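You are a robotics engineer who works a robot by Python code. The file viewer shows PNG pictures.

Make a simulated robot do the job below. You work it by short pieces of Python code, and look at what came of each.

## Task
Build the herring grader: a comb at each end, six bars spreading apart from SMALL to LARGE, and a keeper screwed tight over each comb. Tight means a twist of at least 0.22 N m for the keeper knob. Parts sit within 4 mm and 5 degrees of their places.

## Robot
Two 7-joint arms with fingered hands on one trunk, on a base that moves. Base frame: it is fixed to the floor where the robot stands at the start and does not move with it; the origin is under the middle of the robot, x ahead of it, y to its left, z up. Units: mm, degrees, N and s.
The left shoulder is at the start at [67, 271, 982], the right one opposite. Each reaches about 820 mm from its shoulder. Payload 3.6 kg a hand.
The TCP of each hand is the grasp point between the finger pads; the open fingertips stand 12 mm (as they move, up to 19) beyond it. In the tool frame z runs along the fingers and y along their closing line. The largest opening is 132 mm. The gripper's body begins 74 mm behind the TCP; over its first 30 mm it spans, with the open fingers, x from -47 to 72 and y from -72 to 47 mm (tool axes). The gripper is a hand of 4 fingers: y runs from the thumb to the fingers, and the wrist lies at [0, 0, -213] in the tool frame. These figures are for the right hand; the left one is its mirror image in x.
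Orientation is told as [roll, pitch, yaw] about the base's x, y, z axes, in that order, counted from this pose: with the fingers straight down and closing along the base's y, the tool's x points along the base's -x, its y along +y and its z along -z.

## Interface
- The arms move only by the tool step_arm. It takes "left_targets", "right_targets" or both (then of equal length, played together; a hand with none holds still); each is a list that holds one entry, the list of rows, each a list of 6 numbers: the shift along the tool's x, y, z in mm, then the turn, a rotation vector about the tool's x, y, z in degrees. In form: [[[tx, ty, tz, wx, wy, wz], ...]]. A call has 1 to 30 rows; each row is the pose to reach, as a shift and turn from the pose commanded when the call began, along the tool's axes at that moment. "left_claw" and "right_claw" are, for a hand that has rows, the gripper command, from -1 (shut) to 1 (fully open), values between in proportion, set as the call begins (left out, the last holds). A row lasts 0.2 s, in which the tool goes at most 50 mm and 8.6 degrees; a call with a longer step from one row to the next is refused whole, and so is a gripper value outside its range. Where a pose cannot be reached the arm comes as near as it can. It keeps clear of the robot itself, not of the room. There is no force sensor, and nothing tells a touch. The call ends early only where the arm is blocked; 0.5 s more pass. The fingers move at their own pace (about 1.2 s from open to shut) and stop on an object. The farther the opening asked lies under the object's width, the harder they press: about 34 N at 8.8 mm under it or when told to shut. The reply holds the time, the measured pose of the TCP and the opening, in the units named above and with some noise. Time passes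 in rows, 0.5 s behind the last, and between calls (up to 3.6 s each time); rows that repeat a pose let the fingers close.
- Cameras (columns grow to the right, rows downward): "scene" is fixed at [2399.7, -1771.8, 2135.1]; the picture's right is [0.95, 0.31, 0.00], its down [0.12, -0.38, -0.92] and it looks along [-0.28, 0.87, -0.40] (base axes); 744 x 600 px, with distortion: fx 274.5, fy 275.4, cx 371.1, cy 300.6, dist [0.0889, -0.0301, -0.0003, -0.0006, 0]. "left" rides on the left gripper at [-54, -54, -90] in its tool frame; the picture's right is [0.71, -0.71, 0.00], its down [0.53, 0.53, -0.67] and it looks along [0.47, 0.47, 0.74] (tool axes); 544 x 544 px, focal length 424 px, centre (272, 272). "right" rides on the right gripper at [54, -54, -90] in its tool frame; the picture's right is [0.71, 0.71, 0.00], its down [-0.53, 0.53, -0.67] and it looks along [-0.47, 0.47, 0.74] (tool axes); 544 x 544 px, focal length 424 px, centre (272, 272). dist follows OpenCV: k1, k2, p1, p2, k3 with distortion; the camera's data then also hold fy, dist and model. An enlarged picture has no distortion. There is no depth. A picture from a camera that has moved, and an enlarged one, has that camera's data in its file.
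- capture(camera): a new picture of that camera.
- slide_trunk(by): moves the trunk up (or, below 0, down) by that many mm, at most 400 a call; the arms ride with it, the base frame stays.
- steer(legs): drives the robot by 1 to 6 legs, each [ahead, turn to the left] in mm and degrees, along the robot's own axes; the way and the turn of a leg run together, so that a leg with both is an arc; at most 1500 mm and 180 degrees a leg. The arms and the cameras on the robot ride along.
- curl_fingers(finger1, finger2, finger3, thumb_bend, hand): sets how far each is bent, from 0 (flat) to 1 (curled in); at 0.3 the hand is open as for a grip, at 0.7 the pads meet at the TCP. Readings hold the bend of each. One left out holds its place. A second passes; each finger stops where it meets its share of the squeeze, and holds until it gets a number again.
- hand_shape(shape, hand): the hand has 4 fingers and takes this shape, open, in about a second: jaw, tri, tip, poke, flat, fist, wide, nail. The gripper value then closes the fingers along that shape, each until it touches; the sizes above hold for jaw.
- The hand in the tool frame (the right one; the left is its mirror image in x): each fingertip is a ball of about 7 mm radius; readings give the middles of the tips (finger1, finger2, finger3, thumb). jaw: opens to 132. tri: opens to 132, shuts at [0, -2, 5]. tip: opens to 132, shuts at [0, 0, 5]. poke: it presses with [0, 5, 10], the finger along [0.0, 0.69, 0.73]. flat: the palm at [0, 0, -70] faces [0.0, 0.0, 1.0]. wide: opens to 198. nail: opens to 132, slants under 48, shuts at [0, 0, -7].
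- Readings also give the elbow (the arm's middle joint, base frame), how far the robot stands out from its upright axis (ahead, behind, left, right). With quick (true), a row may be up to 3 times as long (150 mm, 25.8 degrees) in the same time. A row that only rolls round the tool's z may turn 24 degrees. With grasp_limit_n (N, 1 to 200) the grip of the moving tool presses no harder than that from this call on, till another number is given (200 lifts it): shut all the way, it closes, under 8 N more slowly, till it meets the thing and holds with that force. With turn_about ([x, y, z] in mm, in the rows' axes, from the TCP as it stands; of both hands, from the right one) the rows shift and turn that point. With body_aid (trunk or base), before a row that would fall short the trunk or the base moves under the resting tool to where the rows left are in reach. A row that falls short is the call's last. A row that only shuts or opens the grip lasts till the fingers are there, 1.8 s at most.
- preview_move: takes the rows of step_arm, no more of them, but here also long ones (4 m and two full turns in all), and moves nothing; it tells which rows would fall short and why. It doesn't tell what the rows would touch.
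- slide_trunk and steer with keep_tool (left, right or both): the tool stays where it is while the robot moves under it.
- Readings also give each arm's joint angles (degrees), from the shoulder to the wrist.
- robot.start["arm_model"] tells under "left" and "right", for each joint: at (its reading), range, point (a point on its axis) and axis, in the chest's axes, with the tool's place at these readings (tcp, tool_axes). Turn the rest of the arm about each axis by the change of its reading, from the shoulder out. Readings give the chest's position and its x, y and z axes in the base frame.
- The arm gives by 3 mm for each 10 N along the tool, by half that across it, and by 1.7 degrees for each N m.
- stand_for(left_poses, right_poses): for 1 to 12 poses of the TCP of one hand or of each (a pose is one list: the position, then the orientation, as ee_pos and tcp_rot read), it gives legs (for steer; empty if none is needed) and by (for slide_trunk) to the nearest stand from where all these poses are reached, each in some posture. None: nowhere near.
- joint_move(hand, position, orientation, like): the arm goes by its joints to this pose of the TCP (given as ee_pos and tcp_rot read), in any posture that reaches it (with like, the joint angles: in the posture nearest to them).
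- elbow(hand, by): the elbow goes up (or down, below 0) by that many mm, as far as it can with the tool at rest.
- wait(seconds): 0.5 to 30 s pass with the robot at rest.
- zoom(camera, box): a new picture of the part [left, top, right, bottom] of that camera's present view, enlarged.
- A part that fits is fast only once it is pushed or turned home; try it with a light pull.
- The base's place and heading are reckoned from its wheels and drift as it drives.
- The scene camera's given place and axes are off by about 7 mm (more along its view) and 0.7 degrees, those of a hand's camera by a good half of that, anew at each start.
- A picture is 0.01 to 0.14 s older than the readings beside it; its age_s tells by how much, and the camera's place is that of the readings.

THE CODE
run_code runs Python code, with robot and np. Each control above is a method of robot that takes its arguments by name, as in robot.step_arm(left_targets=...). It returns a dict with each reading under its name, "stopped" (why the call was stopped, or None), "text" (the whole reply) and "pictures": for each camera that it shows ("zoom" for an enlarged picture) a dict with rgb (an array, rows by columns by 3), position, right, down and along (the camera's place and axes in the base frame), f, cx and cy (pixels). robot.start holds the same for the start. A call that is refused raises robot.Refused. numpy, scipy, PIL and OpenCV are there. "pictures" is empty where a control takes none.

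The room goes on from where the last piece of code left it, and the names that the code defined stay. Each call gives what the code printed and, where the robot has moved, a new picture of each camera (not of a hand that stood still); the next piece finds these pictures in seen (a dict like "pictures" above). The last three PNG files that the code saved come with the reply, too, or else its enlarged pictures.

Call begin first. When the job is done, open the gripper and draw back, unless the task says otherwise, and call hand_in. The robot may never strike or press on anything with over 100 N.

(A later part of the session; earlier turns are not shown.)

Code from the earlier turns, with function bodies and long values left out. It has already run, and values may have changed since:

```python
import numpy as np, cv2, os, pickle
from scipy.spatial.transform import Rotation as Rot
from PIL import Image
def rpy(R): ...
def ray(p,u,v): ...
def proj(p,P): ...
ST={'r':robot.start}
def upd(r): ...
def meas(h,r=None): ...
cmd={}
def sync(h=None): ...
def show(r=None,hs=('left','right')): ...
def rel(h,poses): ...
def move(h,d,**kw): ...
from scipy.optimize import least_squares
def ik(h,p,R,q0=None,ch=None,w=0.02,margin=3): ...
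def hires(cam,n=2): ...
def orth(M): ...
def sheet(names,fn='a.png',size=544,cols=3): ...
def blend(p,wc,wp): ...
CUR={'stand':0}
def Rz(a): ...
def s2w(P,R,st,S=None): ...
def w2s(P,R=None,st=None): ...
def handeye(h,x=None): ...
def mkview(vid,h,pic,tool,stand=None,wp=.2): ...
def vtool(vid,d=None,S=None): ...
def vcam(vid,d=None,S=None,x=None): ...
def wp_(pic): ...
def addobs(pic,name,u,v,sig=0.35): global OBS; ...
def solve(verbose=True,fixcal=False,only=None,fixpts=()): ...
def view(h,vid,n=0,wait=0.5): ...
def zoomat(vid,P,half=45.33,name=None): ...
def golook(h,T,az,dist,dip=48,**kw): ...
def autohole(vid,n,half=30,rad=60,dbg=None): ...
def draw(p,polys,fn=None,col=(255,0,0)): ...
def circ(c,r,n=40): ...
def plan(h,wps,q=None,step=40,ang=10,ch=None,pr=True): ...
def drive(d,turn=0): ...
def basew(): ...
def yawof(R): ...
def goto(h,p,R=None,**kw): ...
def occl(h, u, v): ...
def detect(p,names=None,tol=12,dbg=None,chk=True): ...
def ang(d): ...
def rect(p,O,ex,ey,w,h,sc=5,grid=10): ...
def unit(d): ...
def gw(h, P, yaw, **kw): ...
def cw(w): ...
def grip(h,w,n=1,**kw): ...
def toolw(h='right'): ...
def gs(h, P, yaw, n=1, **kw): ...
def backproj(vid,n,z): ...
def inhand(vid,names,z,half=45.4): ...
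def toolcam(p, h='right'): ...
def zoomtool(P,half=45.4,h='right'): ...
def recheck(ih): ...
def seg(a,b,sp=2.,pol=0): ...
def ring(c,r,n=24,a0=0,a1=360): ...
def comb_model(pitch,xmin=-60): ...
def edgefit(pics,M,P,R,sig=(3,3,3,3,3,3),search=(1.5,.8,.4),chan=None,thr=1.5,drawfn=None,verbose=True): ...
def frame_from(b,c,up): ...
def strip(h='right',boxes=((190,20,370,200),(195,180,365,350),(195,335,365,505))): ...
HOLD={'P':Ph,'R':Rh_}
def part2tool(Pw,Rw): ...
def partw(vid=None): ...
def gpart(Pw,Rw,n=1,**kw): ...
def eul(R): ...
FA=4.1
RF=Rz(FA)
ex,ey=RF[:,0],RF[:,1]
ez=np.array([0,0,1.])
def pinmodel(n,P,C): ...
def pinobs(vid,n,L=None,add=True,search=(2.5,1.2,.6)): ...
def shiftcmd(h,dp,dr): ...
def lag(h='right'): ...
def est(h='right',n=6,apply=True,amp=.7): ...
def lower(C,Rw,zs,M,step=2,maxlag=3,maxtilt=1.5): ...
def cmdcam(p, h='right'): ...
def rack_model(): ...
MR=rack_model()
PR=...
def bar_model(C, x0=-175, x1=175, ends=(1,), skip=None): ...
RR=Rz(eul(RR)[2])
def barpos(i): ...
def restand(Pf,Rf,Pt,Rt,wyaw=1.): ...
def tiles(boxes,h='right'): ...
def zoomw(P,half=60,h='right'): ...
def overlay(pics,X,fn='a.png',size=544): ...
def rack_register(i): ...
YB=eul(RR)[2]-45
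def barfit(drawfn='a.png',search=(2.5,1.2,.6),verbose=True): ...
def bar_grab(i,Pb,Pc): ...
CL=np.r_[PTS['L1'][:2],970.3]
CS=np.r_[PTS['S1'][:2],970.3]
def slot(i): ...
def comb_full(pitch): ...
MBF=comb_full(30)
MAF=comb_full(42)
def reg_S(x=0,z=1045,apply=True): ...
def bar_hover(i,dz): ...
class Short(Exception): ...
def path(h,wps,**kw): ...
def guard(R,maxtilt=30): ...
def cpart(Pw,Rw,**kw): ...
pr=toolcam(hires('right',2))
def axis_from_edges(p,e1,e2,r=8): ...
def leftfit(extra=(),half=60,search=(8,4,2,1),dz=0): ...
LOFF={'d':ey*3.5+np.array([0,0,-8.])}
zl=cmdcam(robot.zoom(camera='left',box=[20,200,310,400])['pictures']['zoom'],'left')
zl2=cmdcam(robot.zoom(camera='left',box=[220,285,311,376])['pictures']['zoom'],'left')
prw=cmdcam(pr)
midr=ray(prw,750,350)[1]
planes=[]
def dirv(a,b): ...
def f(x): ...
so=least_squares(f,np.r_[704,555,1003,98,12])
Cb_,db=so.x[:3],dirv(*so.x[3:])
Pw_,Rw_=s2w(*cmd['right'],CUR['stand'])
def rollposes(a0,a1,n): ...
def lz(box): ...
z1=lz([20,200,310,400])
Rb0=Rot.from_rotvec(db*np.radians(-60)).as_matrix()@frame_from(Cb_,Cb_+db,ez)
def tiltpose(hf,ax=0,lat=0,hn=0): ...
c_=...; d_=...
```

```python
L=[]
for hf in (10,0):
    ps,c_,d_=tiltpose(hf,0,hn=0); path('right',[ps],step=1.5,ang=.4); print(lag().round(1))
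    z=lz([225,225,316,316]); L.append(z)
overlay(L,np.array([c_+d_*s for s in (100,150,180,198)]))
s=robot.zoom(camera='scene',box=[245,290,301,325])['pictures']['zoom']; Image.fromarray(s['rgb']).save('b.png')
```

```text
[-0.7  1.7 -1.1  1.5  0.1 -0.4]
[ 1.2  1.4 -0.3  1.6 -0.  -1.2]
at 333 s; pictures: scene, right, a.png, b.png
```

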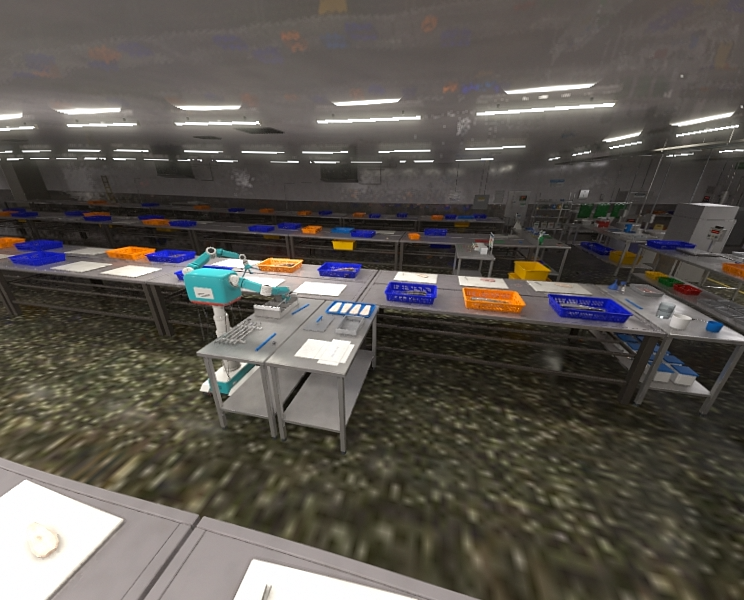

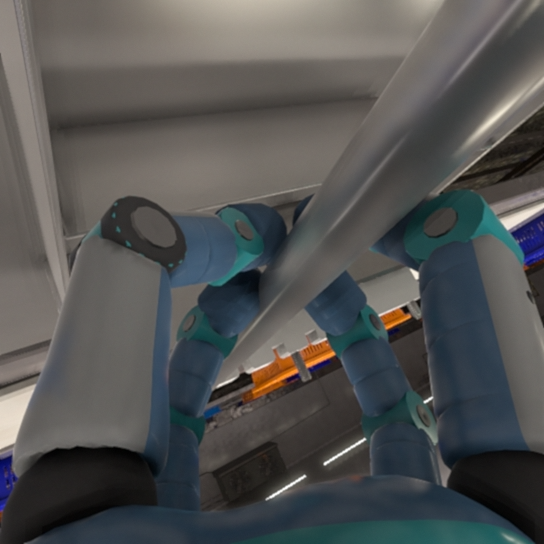

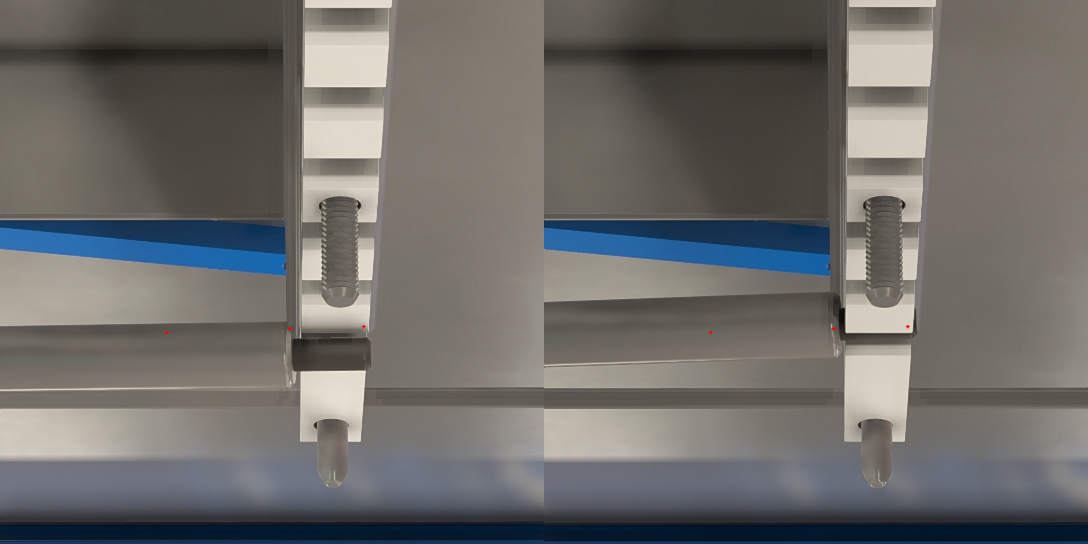

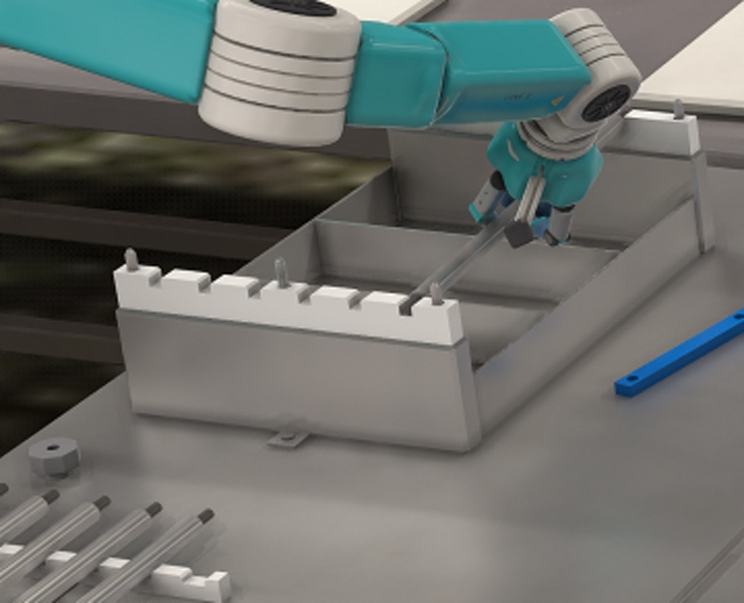

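```python
Pw_,Rw_=s2w(*cmd['right'],CUR['stand']); Cb_,db=c_,d_
path('right',rollposes(0,-30,12)); print(lag().round(1))
for w in (34,46,62,80,100): grip('right',w,1)
overlay([lz([20,170,310,400]),lz([225,225,316,316]),lz([15,250,106,341])],np.array([c_+d_*s for s in (-180,-100,100,150,180,198)])); show(hs=['right'])
```

```text
[ 2.3  1.9  2.1  2.2 -0.5  1. ]
w 33.5 tips [[18.1, 0.6, 2.7], [0.1, 19.0, 1.6], [-18.5, -0.6, 1.2], [-0.1, -12.0, 1.5]] bend [0.65, 0.64, 0.64, 0.63]
w 46.0 tips [[30.2, 0.1, 5.3], [-0.1, 29.1, 5.4], [-30.5, -0.5, 4.5], [-0.3, -29.3, 5.1]] bend [0.56, 0.56, 0.55, 0.56]
w 61.8 tips [[36.8, 0.1, 4.7], [0.4, 37.0, 5.2], [-38.3, 0.1, 4.6], [-0.1, -37.8, 4.4]] bend [0.51, 0.51, 0.51, 0.51]
w 79.4 tips [[46.2, -0.4, 4.7], [0.5, 46.0, 5.2], [-45.8, -0.2, 4.9], [-0.1, -46.9, 4.6]] bend [0.46, 0.46, 0.46, 0.46]
w 98.7 tips [[56.9, 0.3, 5.2], [0.5, 55.8, 4.5], [-56.8, 0.2, 5.9], [-0.1, -56.9, 4.6]] bend [0.4, 0.4, 0.4, 0.41]
right [708.5 553.5 959.7] [ 13.7 -19.1  68.9] w 98.7 q [-49  88  23 116  83 -44 -55] el [ 773  213 1272]
 t 340.2 base [186.7, 214.6, 93.5] chest [181.8, 218.3, 1251.6] trunk [-531.0, 145.0] stopped None
at 340 s; pictures: scene, right, a.png
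```

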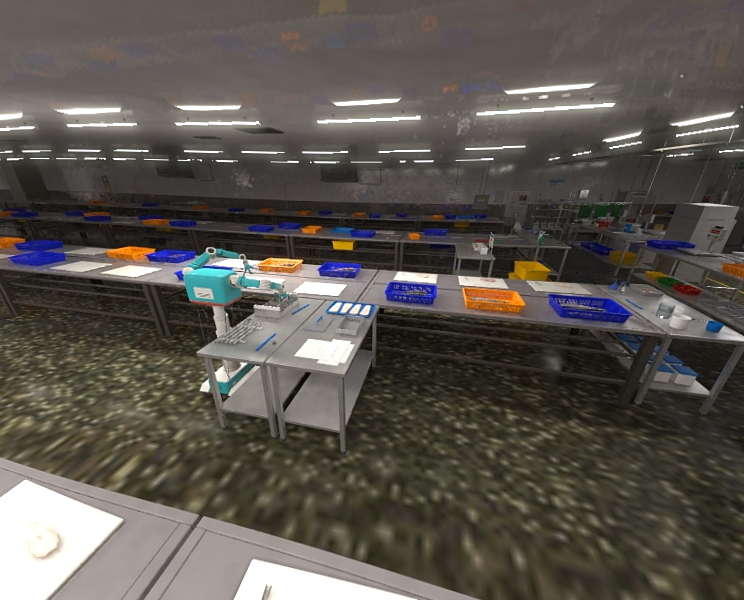

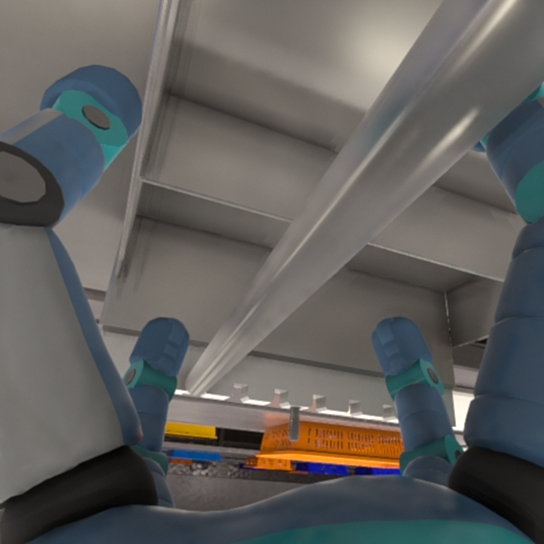

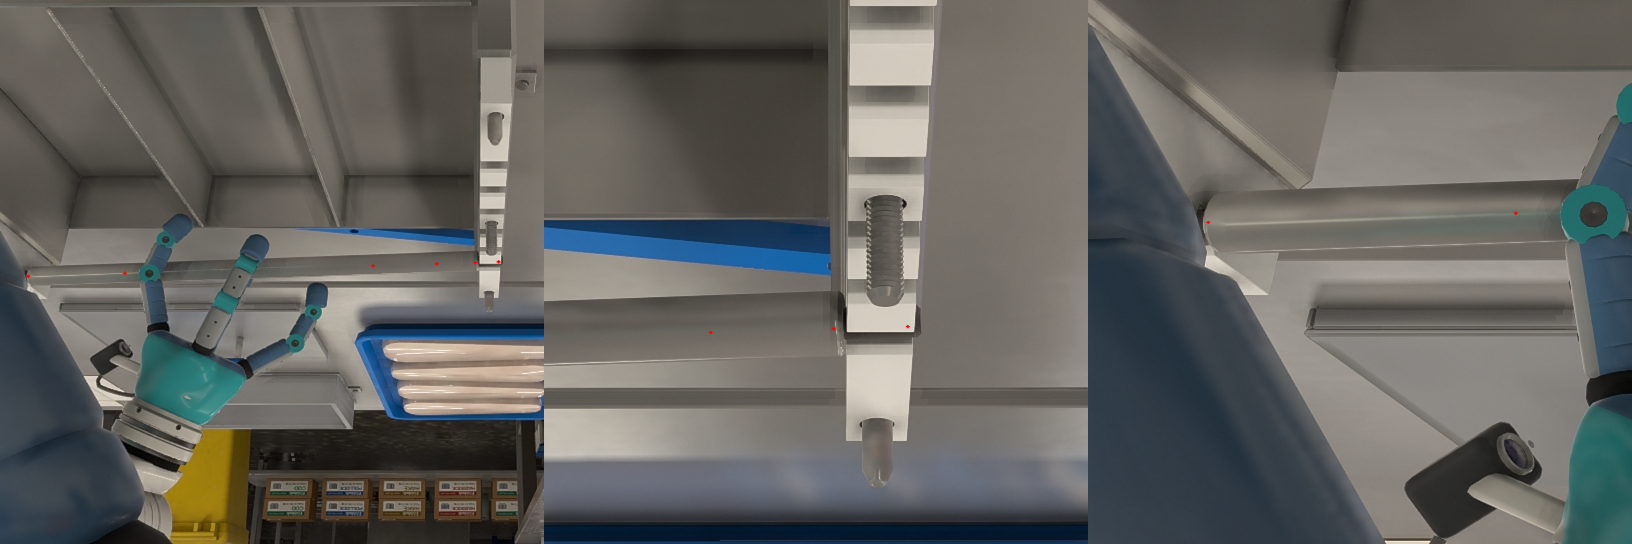

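```python
P_,R_=toolw(); n_=unit(np.cross(ez,db))
lat=[round((P_+R_@np.array(t)-Cb_)@n_,1) for t in ST['r']['right_fingertips']]; print(lat)
assert min(abs(np.array(lat)))>19
sync('right'); move('right',[0,0,45],step=6); move('right',[0,0,80],step=20)
gw('right',[690,600,1120],49); show(hs=['right'])
upd(robot.hand_shape(shape='wide',hand='right'))
golook('right',(690,560,965),4,400,62); show(hs=['right'])
p=cmdcam(hires('right',2)); overlay([p],np.vstack([MBF[::3,:3]@RF.T+CS,MAF[::3,:3]@RF.T+CL]),size=1088)
```

```text
[np.float64(22.1), np.float64(45.5), np.float64(-29.9), np.float64(-54.8)]
right [ 688.5  596.3 1119.8] [-0.3 -0.1 48. ] w 98.7 q [-43 114  38 101 111 -80 -31] el [ 743  315 1377]
 t 344.9 base [186.7, 214.6, 93.5] chest [183.3, 219.5, 1255.2] trunk [-531.0, 145.0] stopped None
right [ 555.4  547.6 1213.4] [-10.2   9.6 -42.7] w 196.1 q [-26 111  45 115 128 -89  77] el [ 748  300 1376]
 t 348.8 base [186.7, 214.6, 93.5] chest [183.5, 219.3, 1255.2] trunk [-531.0, 145.0] stopped None
at 349 s; pictures: scene, right, a.png
```

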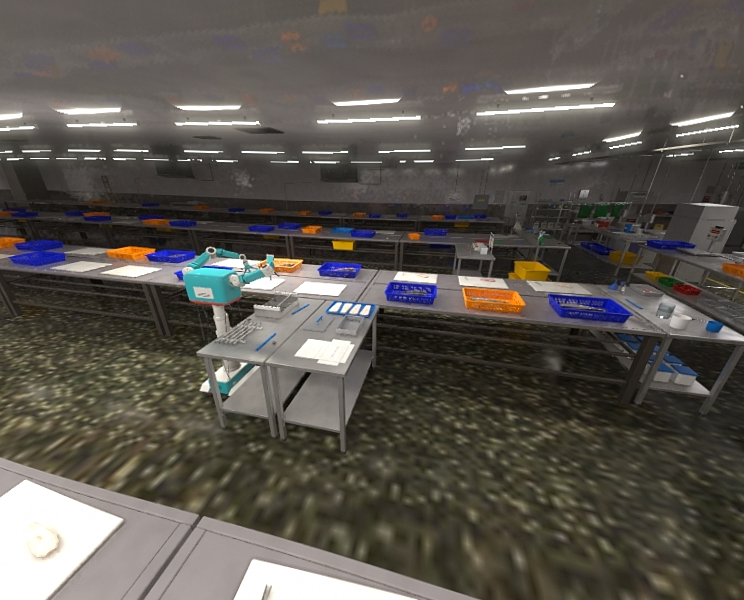

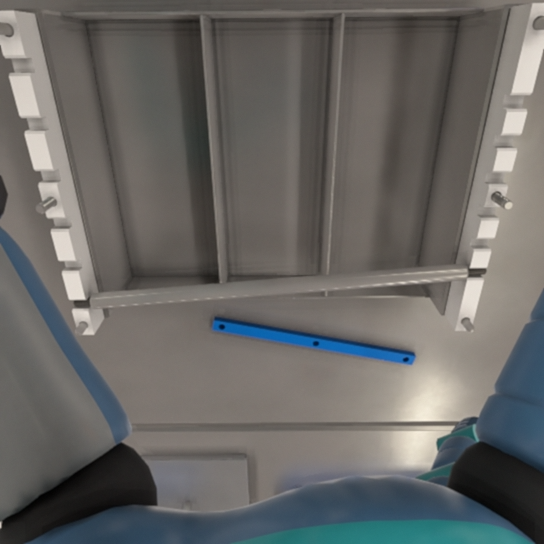

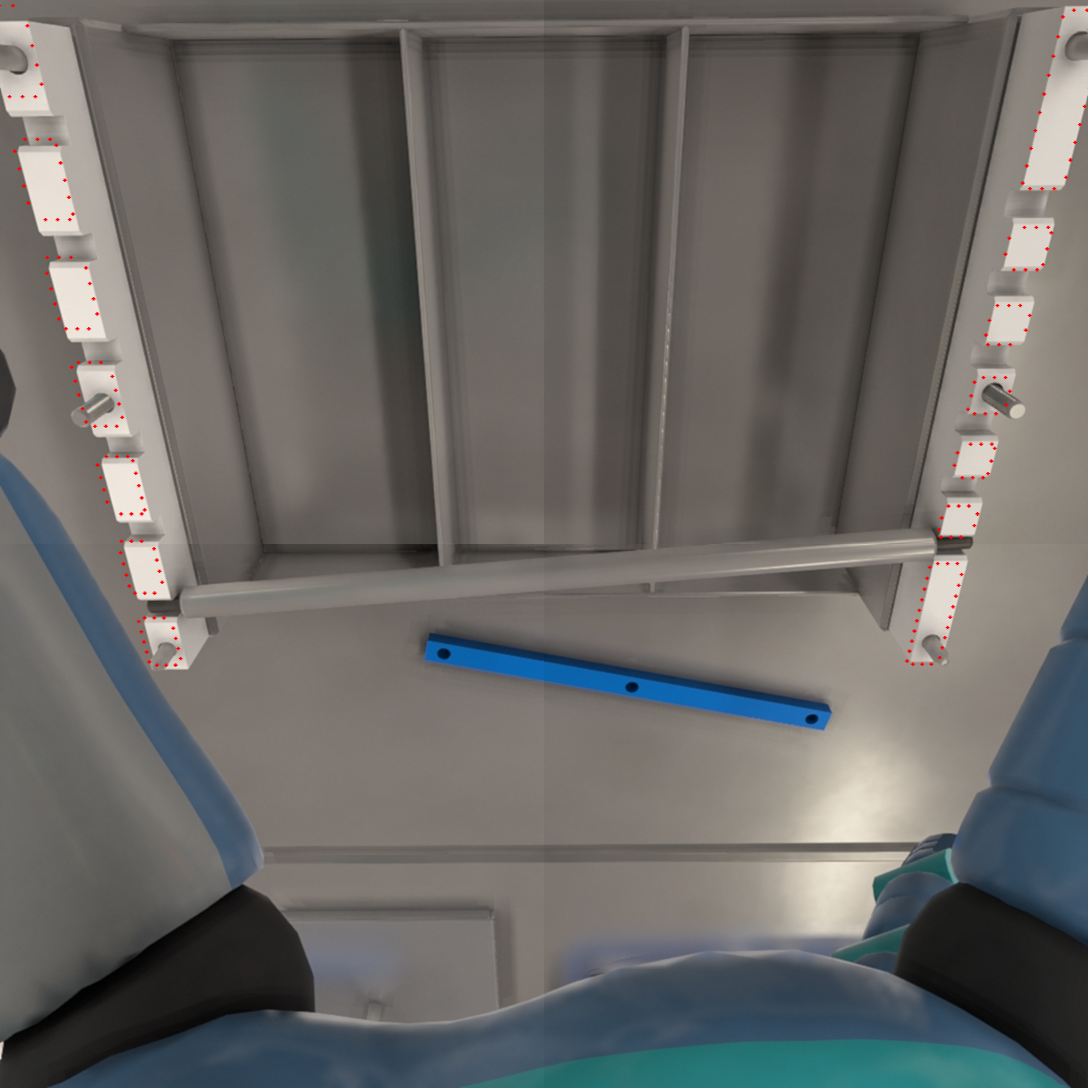

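```python
sync('right'); gw('right',[670,570,1130],49)
pp,RRr=meas('right')
upd(robot.joint_move(hand='right',position=pp.tolist(),orientation=rpy(RRr).tolist(),like=[45,112,-52,116,108,-76,-25])); sync('right'); show(hs=['right'])
upd(robot.hand_shape(shape='jaw',hand='right')); grip('right',44,2)
def driveto(y):
    b,hd,lat=basew(); d=(y-b[1])/np.sin(np.radians(hd))
    want=94.1+np.clip(np.degrees((260-lat)/d)*.7,-.6,.6)
    t=want-hd; drive(d,t if abs(t)>.15 else 0); print(basew())
def to_rack(i):
    gw('right',[barpos(i)[0]-40,560,1070],YB); driveto(-330)
    gw('right',[*barpos(i)[:2],1040],YB); gw('right',[*barpos(i)[:2],935],YB,step=25); est(n=4)
    return rack_register(i)
Pb,Pc=to_rack(4); show(hs=['right'])
```

```text
right [ 669.2  565.7 1129.1] [-0.1  0.1 48.4] w 196.0 q [-68 108  67 109 106 -83 -25] el [ 753  290 1372]
 t 355.6 base [186.7, 214.6, 93.5] chest [184.3, 218.2, 1264.8] trunk [-542.0, 134.0] stopped None
w 42.7 tips [[26.9, 0.2, 4.7], [0.1, 27.1, 4.6], [-28.3, 0.3, 4.8], [0.3, -28.3, 4.5]] bend [0.58, 0.58, 0.58, 0.57]
stand 7 [208.7, -326.6, 92.3] None
(array([ 218.1, -326.5]), np.float64(92.91), np.float64(261.1))
est [1.29, -1.4, -1.31, -0.22, -0.07, 0.16]
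edges 20 inl 20 med 0.08 dx [3.31, -2.22, 0.0, -0.0, -0.0, 0.22] sd [0.25, 0.44, 0.05, 0.02, 0.02, 0.21]
restand [-1.51, -3.66, -0.0] -0.0
edges 8 inl 3 med 2.61 dx [-1.54, -0.21, -0.0, 0.0, 0.0, 0.0] sd [0.2, 0.12, 0.02, 0.01, 0.01, 0.01]
bar end off [-1.5 -0.2 -0. ]
edges 28 inl 9 med 2.45 dx [-0.0, -0.46, -0.0, 0.0, -0.0, 0.0] sd [0.01, 0.06, 0.02, 0.01, 0.01, 0.01]
bar middle off [-0.  -0.5 -0. ]
right [680.7  -9.6 934.5] [-0.2  0.1 48.7] w 43.6 q [-67 133  22 112 102 -32 -18] el [ 737 -157 1392]
 t 367.3 base [209.6, -330.1, 92.2] chest [211.0, -326.8, 1265.5] trunk [-542.0, 134.0] stopped None
at 367 s; pictures: scene, right, left, a.png
```

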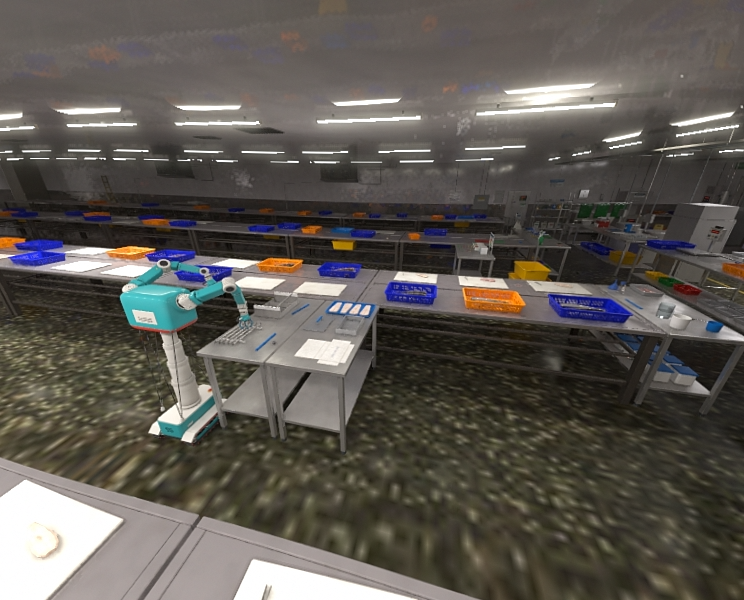

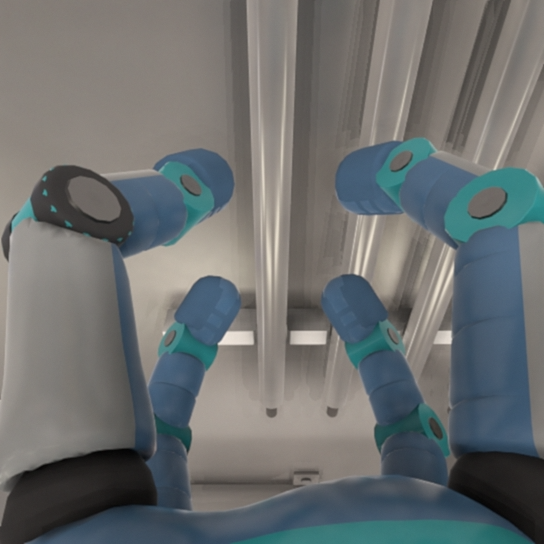

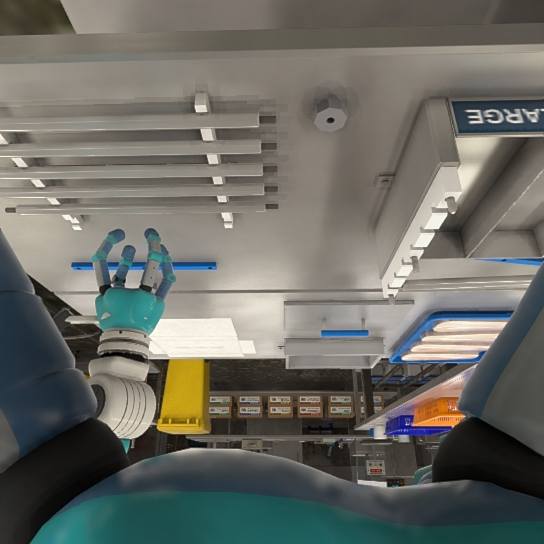

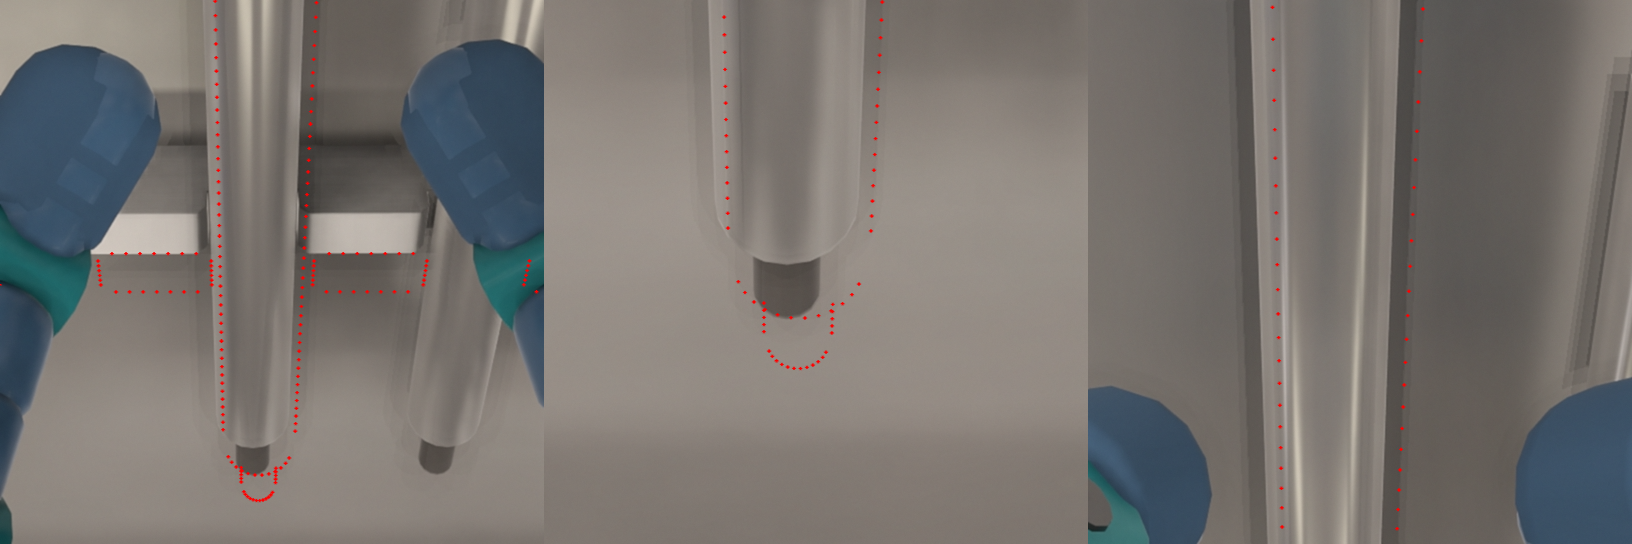

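```python
gw('right',[*barpos(4)[:2],1060],YB,step=25); gw('right',[650,150,1090],YB); show(hs=['right'])
pp,RRr=meas('right'); qq,e_=ik('right',pp,RRr,[61,74,-56,86,89,-90,-22],w=.05); print(qq,e_)
upd(robot.joint_move(hand='right',position=pp.tolist(),orientation=rpy(RRr).tolist(),like=qq.tolist())); sync('right'); show(hs=['right'])
def coarse(p,inside,outside,P,R,rng=20,st=1.):
    g=p['rgb'].astype(float).mean(2); W=g.shape[0]; best=(-1e9,)
    for a in np.arange(-rng,rng+.1,st):
        for b in np.arange(-rng,rng+.1,st):
            s=[]
            for X in (inside,outside):
                uv=proj(p,(X+[a,b,0])@R.T+P); m=(uv>1).all(1)&(uv<W-2).all(1)
                s.append(g[uv[m,1].astype(int),uv[m,0].astype(int)].mean() if m.sum()>5 else np.nan)
            if s[0]-s[1]>best[0]: best=(s[0]-s[1],a,b)
    print('coarse',np.round(best,1)); return P+R@np.array([best[1],best[2],0])
def rack_register(i):
    B=barpos(i); z=[zoomw(B+RR@[120,0,0],90),zoomw(B+RR@[185,0,0],60),zoomw(B+RR@[-20,0,0],90)]
    Mf=MR[(MR[:,0]>0)]; y0=105-42*i
    ys=[y for y in np.r_[y0+np.arange(11,32,2),y0-np.arange(11,32,2)] if abs(y)<125]
    ins=np.array([[120+x,y,0] for x in (-5,-2,2,5) for y in ys]); out=np.array([[120+x,y,0] for x in (-9,-7,7,9) for y in ys]+[[120+x,y0+y,0] for x in (-4,0,4) for y in (-9,9)]*3)
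    P0_=coarse(cmdcam(z[0]),ins,out,PR,RR,rng=16)
    Pf,Rf=edgefit([cmdcam(z[0])],Mf,P0_,RR,sig=(8,8,.002,.002,.002,.002),search=(2.5,1.5,.7),thr=6)
    a=np.array([120,y0,0.]); restand(Pf+Rf@a,Rf,PR+RR@a,RR,wyaw=0)
    q=[cmdcam(p) for p in z]; C=RR.T@(q[0]['position']-B)
    Pb,Rb=edgefit(q[1:2],bar_model(C,0,0),B,RR,sig=(3,2,.002,.001,.001,.001),search=(3,2,1),thr=1.5); print('bar end off',(RR.T@(Pb-B)).round(1))
    Pc,Rc=edgefit(q[2:],bar_model(C,-70,0,ends=()),B,RR,sig=(.001,2,.002,.001,.001,.001),search=(3,2,1),thr=1.); print('bar middle off',(RR.T@(Pc-B)).round(1))
    overlay(q,np.vstack([Mf[:,:3]@RR.T+PR,bar_model(C,0,0)[:,:3]@RR.T+Pb,bar_model(C,-100,30,ends=())[:,:3]@RR.T+Pc]))
    return Pb,Pc
gw('right',[*barpos(4)[:2],1040],YB); gw('right',[*barpos(4)[:2],935],YB,step=25); est(n=4)
Pb,Pc=rack_register(4); show(hs=['right'])
```

```text
right [ 646.6  152.3 1091.4] [ 0.2 -0.1 48.3] w 43.6 q [-59 146  36  82 134 -61 -38] el [ 676 -110 1430]
 t 370.5 base [209.6, -330.1, 92.2] chest [211.2, -327.3, 1265.7] trunk [-542.0, 134.0] stopped None
[ 60.6  80.1 -54.1  92.   92.8 -91.8 -20.3] 0.009482114113696283
right [ 645.4  152.9 1090.8] [ 0.4  0.  48.2] w 43.6 q [ 58  79 -50  92  91 -94 -20] el [ 758 -117 1285]
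 t 375.0 base [209.6, -330.0, 92.2] chest [210.5, -326.7, 1266.5] trunk [-542.0, 134.0] stopped None
est [2.16, -1.69, 0.64, -0.14, 0.1, 0.23]
coarse [ 79.3 -12.   -1. ]
edges 38 inl 38 med 0.34 dx [0.07, -0.32, -0.0, 0.0, 0.0, 0.0] sd [0.07, 0.08, 0.0, 0.0, 0.0, 0.0]
restand [-2.18, 11.81, 0.0] 0.0
edges 32 inl 28 med 0.47 dx [-0.97, 0.76, -0.0, -0.0, 0.0, 0.0] sd [0.08, 0.07, 0.0, 0.0, 0.0, 0.0]
bar end off [-1.   0.8 -0. ]
edges 24 inl 24 med 0.36 dx [0.0, -0.19, -0.0, 0.0, -0.0, 0.0] sd [0.0, 0.03, 0.0, 0.0, 0.0, 0.0]
bar middle off [ 0.  -0.2 -0. ]
right [684.1  -6.3 935.8] [ 0.   0.2 48.7] w 43.6 q [ 26  97 -56 117  83 -58 -15] el [ 796 -225 1305]
 t 379.5 base [209.6, -330.1, 92.2] chest [211.6, -326.0, 1270.6] trunk [-548.0, 128.0] stopped None
at 380 s; pictures: scene, right, a.png
```

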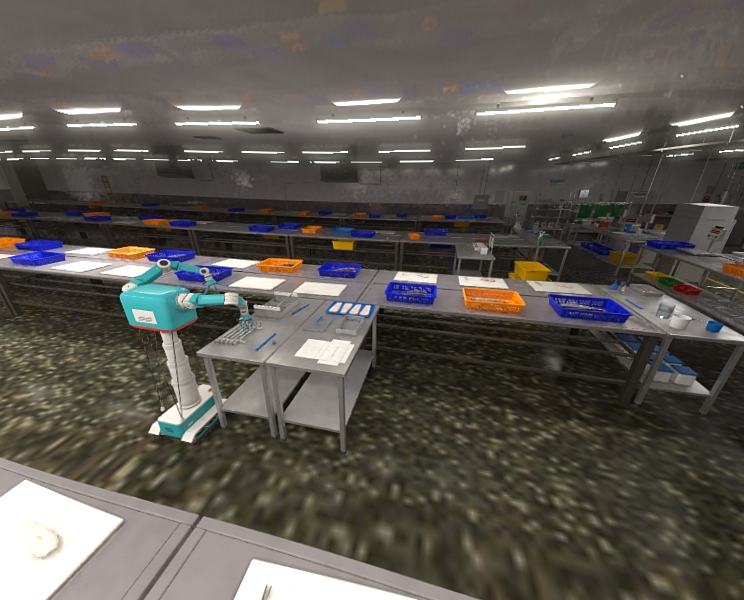

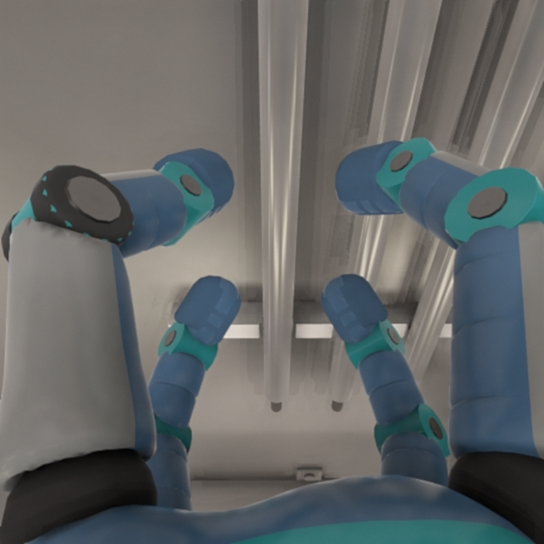

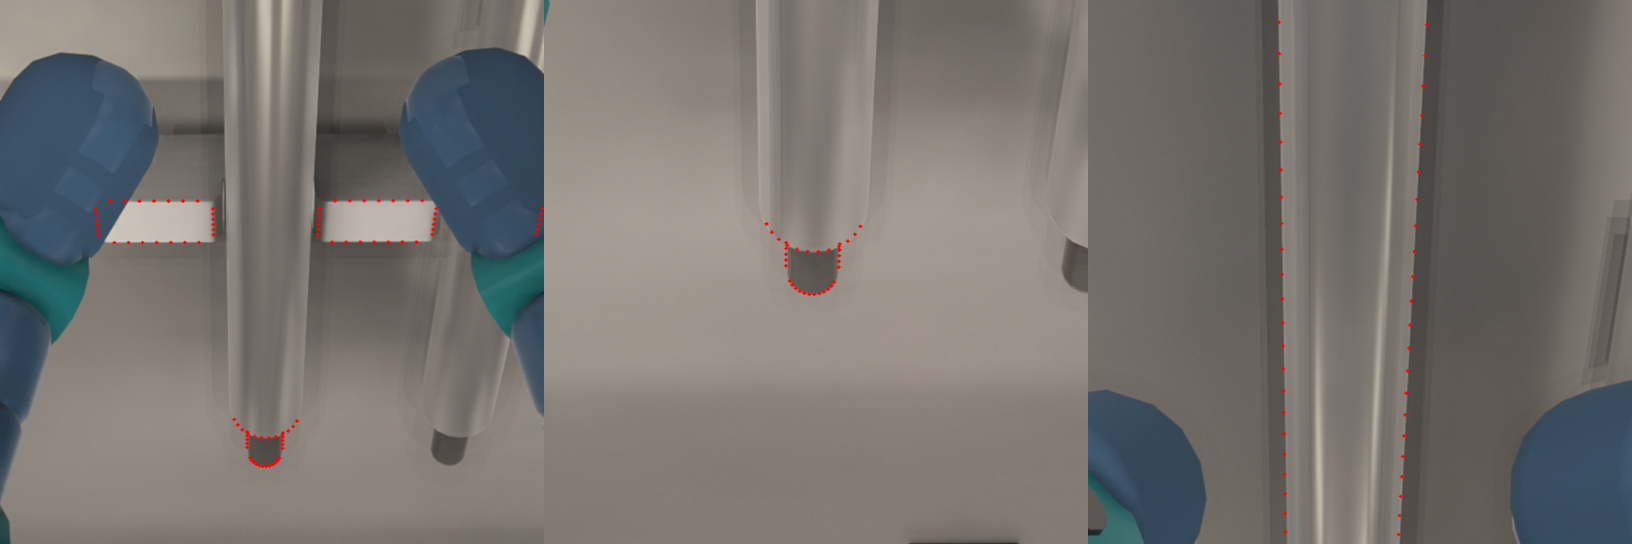

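```python
def bar_grab(i,Pb,Pc):
    B=barpos(i); B=B+RR@np.array([(RR.T@(Pb-B))[0]*.5,(RR.T@(Pc-B))[1],0])
    yaw=YB+np.degrees(((RR.T@(Pb-Pc))[1])/230)
    gw('right',B+[0,0,22],yaw,step=12); est(n=2,amp=.5); gw('right',B+[0,0,2.5],yaw,step=5); est(n=4,amp=.5)
    Pq,Rq=s2w(*cmd['right'],CUR['stand']); HOLD['P'],HOLD['R']=Rq.T@(B-Pq),Rq.T@RR
    print('open',end=' '); Po,Ro=barfit(None); off=Rq@Po; off-=RR[:,0]*(off@RR[:,0]); print('bar from TCP',off)
    assert np.linalg.norm(off)<7
    gw('right',np.r_[(Pq+off)[:2]+RR[:2,0]*((B-Pq)@RR[:,0]),Pq[2]+off[2]+2.5],yaw)
    HOLD['P']=np.array([0,0,2.5]); grip('right',32,2); grip('right',0,3)
    HOLD['P'],HOLD['R']=barfit(None); print(HOLD['P'])
    move('right',[0,0,20],step=5); move('right',[0,0,30],step=10)
    HOLD['P'],HOLD['R']=barfit(); print(HOLD['P'],eul(partw()[1]),lag().round(1))
    assert 22<ST['r']['right_gripper_width']<34 and np.linalg.norm(HOLD['P'])<7 and abs(eul(partw()[1])[1])<2
def to_frame():
    move('right',[0,0,125],step=20); driveto(222); upd(robot.wait(seconds=2)); sync()
    HOLD['P'],HOLD['R']=barfit(None); print(HOLD['P'])
def reg_S(z=1045):
    cpart(np.r_[CS[:2],z],Rz(FA+90),step=30); est(n=4)
    zz=tiles([(0,0,190,190),(177,0,367,190),(354,0,544,190)]); full=cmdcam(robot.capture(camera='right')['pictures']['right'])
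    q=[cmdcam(p) for p in zz]; C=RF.T@(q[0]['position']-CS)
    xs=[s*x for s in(-1,1) for x in (24,27,30,33,36,54,57,60,63,66,84,88)]
    ins=np.array([[x,y,0] for x in xs for y in (-7,-3,3,7)]); out=np.array([[x,y,0] for x in xs for y in (-10,10)]+[[s*x,y,0] for s in (-1,1) for x in (43,45,47) for y in (-6,-3,0,3,6)])
    P0_=coarse(full,ins,out,CS,RF,rng=14)
    M=MBF[(np.abs(MBF[:,0]-C[0])>17)]
    Pf,Rf=edgefit(q,M,P0_,RF,sig=(4,3,2,.001,.001,1),search=(2.5,1.2,.6),thr=4)
    overlay(q,M[:,:3]@Rf.T+Pf,fn='c.png'); restand(Pf,Rf,CS,RF)
bar_grab(4,Pb,Pc); to_frame(); reg_S(); show()
```

```text
est [0.74, 0.88, 0.0, -0.03, -0.37, -0.04]
est [-0.64, 0.37, 0.15, 0.14, 0.04, 0.08]
open edges 99 inl 93 med 0.08 dx [0.0, -0.55, -1.51, 0.0, -0.1, 0.31] sd [0.0, 0.01, 0.13, 0.0, 0.13, 0.01]
bar from TCP [ 1.2  0.1 -4.2]
w 33.3 tips [[22.9, 0.0, 4.9], [-0.2, 21.7, 5.5], [-21.6, -0.7, 4.7], [0.2, -22.3, 5.4]] bend [0.61, 0.61, 0.61, 0.6]
w 12.9 tips [[11.5, -0.9, 6.1], [0.3, 11.1, 6.1], [-9.9, 0.2, 6.9], [-0.6, -16.5, 5.7]] bend [0.67, 0.67, 0.67, 0.64]
edges 93 inl 64 med 0.33 dx [0.0, -0.62, 4.15, -0.0, 1.76, 0.87] sd [0.0, 0.02, 0.22, 0.0, 0.21, 0.02]
[-0.4 -0.4 -1.7]
edges 38 inl 16 med 1.72 dx [0.0, -0.46, 4.02, -0.0, 2.2, 0.93] sd [0.0, 0.09, 0.8, 0.0, 0.72, 0.07]
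[-0.9 -0.7 -5.7] [0.1, 4.03, 95.9] [ 0.3  0.7 -0.6  0.1  0.1  0.1]
Traceback (most recent call last):
  File "code72", line 28, in <module>
    bar_grab(4,Pb,Pc); to_frame(); reg_S(); show()
    ~~~~~~~~^^^^^^^^^
  File "code72", line 14, in bar_grab
    assert 22<ST['r']['right_gripper_width']<34 and np.linalg.norm(HOLD['P'])<7 and abs(eul(partw()[1])[1])<2
           ^^^^^^^^^^^^^^^^^^^^^^^^^^^^^^^^^^^^^^^^^^^^^^^^^^^^^^^^^^^^^^^^^^^^^^^^^^^^^^^^^^^^^^^^^^^^^^^^^^
AssertionError
at 390 s; pictures: scene, right, a.png
```

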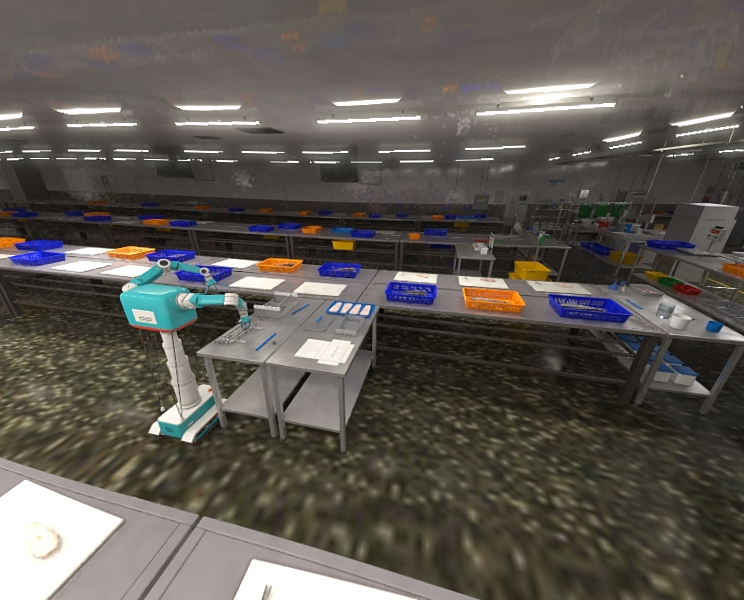

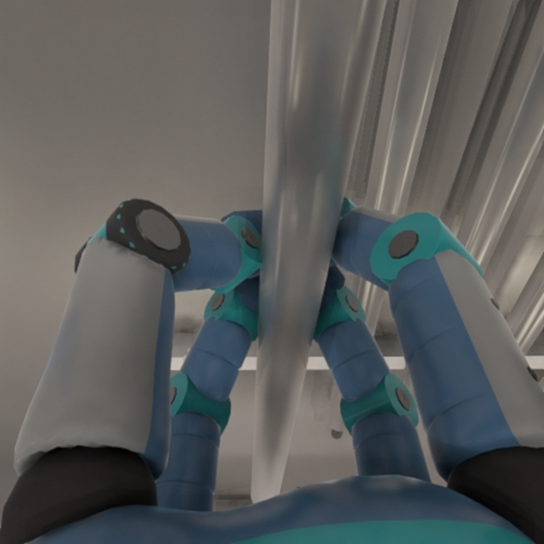

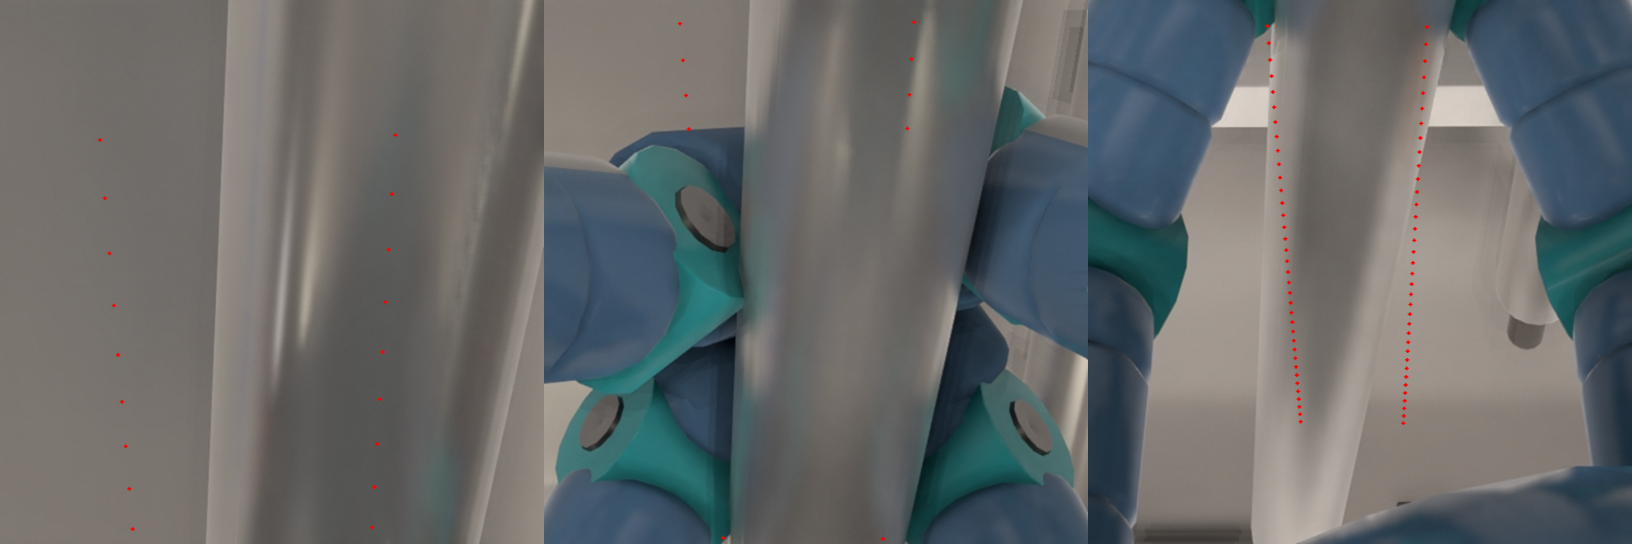

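```python
pr=toolcam(seen['right'])
X,d=axis_from_edges(pr,[(270,2),(253.5,470)],[(386,2),(289,470)])
if d[0]>0: d=-d
HOLD['P'],HOLD['R']=X,frame_from(X,X+d,[0,0,-1]); print(X,d.round(3).tolist())
HOLD['P'],HOLD['R']=barfit(); print(HOLD['P'],partw()[0],eul(partw()[1]),barpos(4))
sync('left')
z=cmdcam(robot.zoom(camera='left',box=[0,90,300,390])['pictures']['zoom'],'left')
Pq,Rq=partw(); overlay([z],np.vstack([MR[::2,:3]@RR.T+PR,[Pq+Rq[:,0]*s for s in (-180,-100,0,100,180,198)]]),fn='b.png',size=1000)
```

```text
[ -0.    2.  -16.4] [-0.733, 0.675, 0.082]
edges 94 inl 80 med 0.16 dx [-0.0, -0.11, -2.55, -0.0, 1.65, -0.25] sd [0.0, 0.01, 0.09, 0.0, 0.09, 0.01]
[  0.1   1.8 -13.9] [686.   -1.4 934.4] [0.05, 6.32, 91.84] [686.3  -2.8 870.1]
at 390 s; pictures: a.png, b.png
```

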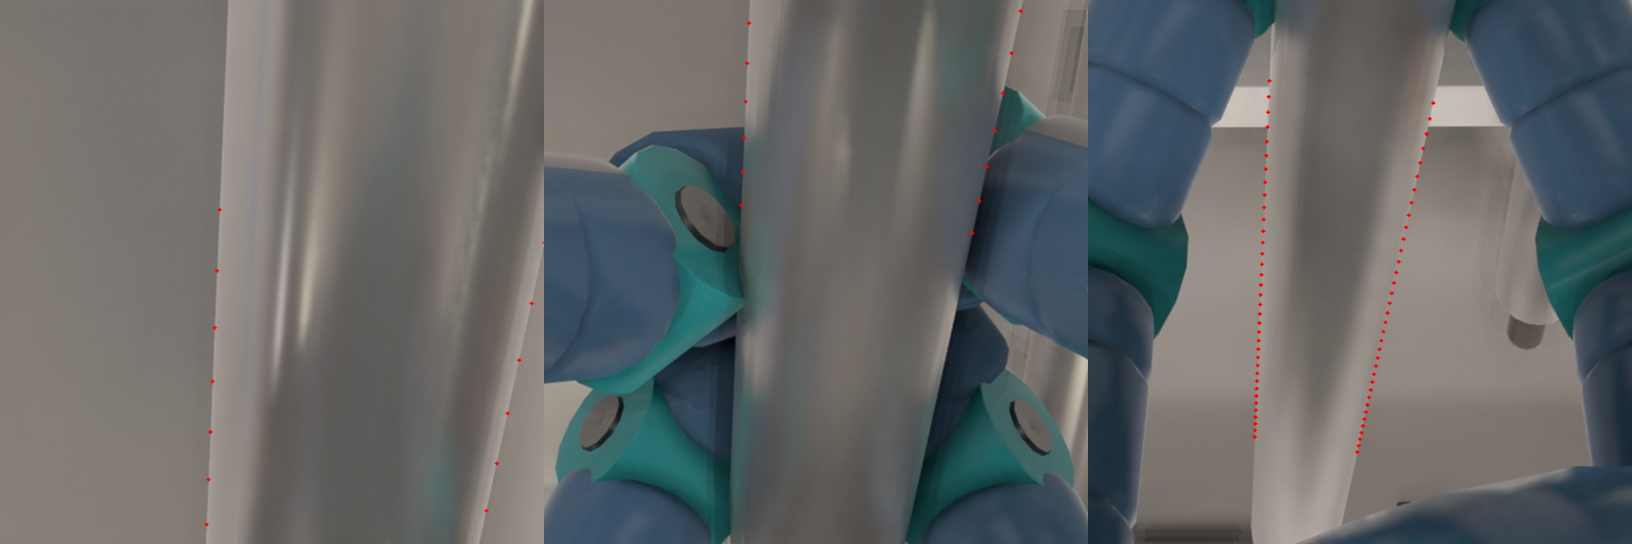

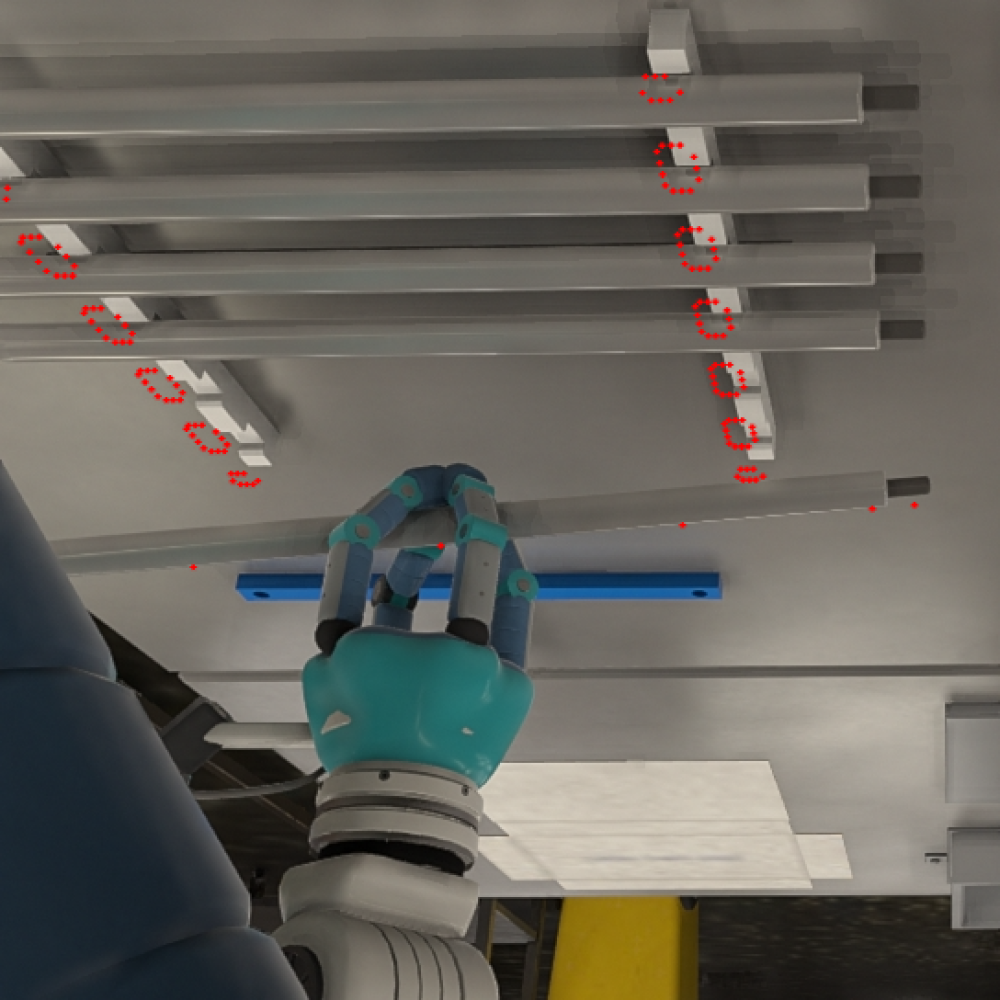

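```python
B5=barpos(5)
cpart(B5+[0,0,55],RR,step=10,ang=2); HOLD['P'],HOLD['R']=barfit(); cpart(B5+[0,0,25],RR,step=6,ang=2); est(n=4,amp=.5)
HOLD['P'],HOLD['R']=barfit()
Pq,Rq=part2tool(B5,RR); low=min((Pq+Rq@np.array(t))[2] for t in ST['r']['right_fingertips'])-8; dz=max(0,853.5-low); print('dz',dz)
cpart(B5+[0,0,dz],RR,step=2.5,ang=2); print(lag().round(1))
L=[robot.zoom(camera='left',box=[0,120,300,300])['pictures']['zoom']]
for w in (14,18,22,26,30,36,46): grip('right',w,1)
L.append(robot.zoom(camera='left',box=[0,120,300,300])['pictures']['zoom']); sheet(L,'b.png',cols=2,size=700)
```

```text
edges 95 inl 83 med 0.08 dx [-0.0, 0.01, 0.02, -0.0, -0.22, 0.05] sd [0.0, 0.01, 0.08, 0.0, 0.08, 0.01]
est [-0.32, -0.04, -0.42, -0.03, -0.17, -0.08]
edges 96 inl 90 med 0.14 dx [-0.0, 0.0, -0.03, -0.0, 0.02, -0.12] sd [0.0, 0.02, 0.09, 0.0, 0.08, 0.02]
dz 7.376005094270226
[ 0.7 -1.9  0.  -0.2  0.3 -0.3]
w 12.2 tips [[7.5, -0.1, 3.3], [-0.4, 7.9, 3.8], [-5.7, -0.1, 2.4], [0.7, -8.6, 2.2]] bend [0.71, 0.7, 0.71, 0.66]
w 18.3 tips [[15.3, -1.0, 5.6], [-0.7, 14.6, 4.7], [-14.9, 0.2, 5.1], [-0.4, -13.7, 3.9]] bend [0.65, 0.65, 0.65, 0.65]
w 21.7 tips [[15.8, -0.1, 4.8], [0.5, 16.0, 5.2], [-16.4, -0.4, 4.1], [0.0, -15.3, 4.9]] bend [0.64, 0.64, 0.65, 0.64]
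w 25.3 tips [[18.9, -0.5, 5.2], [-0.3, 18.9, 5.2], [-19.7, 0.0, 4.7], [0.1, -18.0, 5.0]] bend [0.63, 0.63, 0.62, 0.63]
w 29.8 tips [[21.0, -0.3, 4.4], [0.5, 20.6, 5.3], [-21.2, 0.0, 5.1], [-0.4, -21.4, 5.4]] bend [0.62, 0.62, 0.61, 0.61]
w 38.9 tips [[21.7, -0.5, 3.5], [-0.4, 21.6, 3.9], [-22.6, -0.3, 4.1], [0.4, -24.6, 4.5]] bend [0.61, 0.61, 0.61, 0.58]
w 47.5 tips [[28.8, -0.1, 5.0], [0.3, 29.4, 5.4], [-30.2, -0.4, 4.6], [0.6, -30.2, 4.6]] bend [0.57, 0.56, 0.56, 0.55]
at 402 s; pictures: scene, right, a.png, b.png
```

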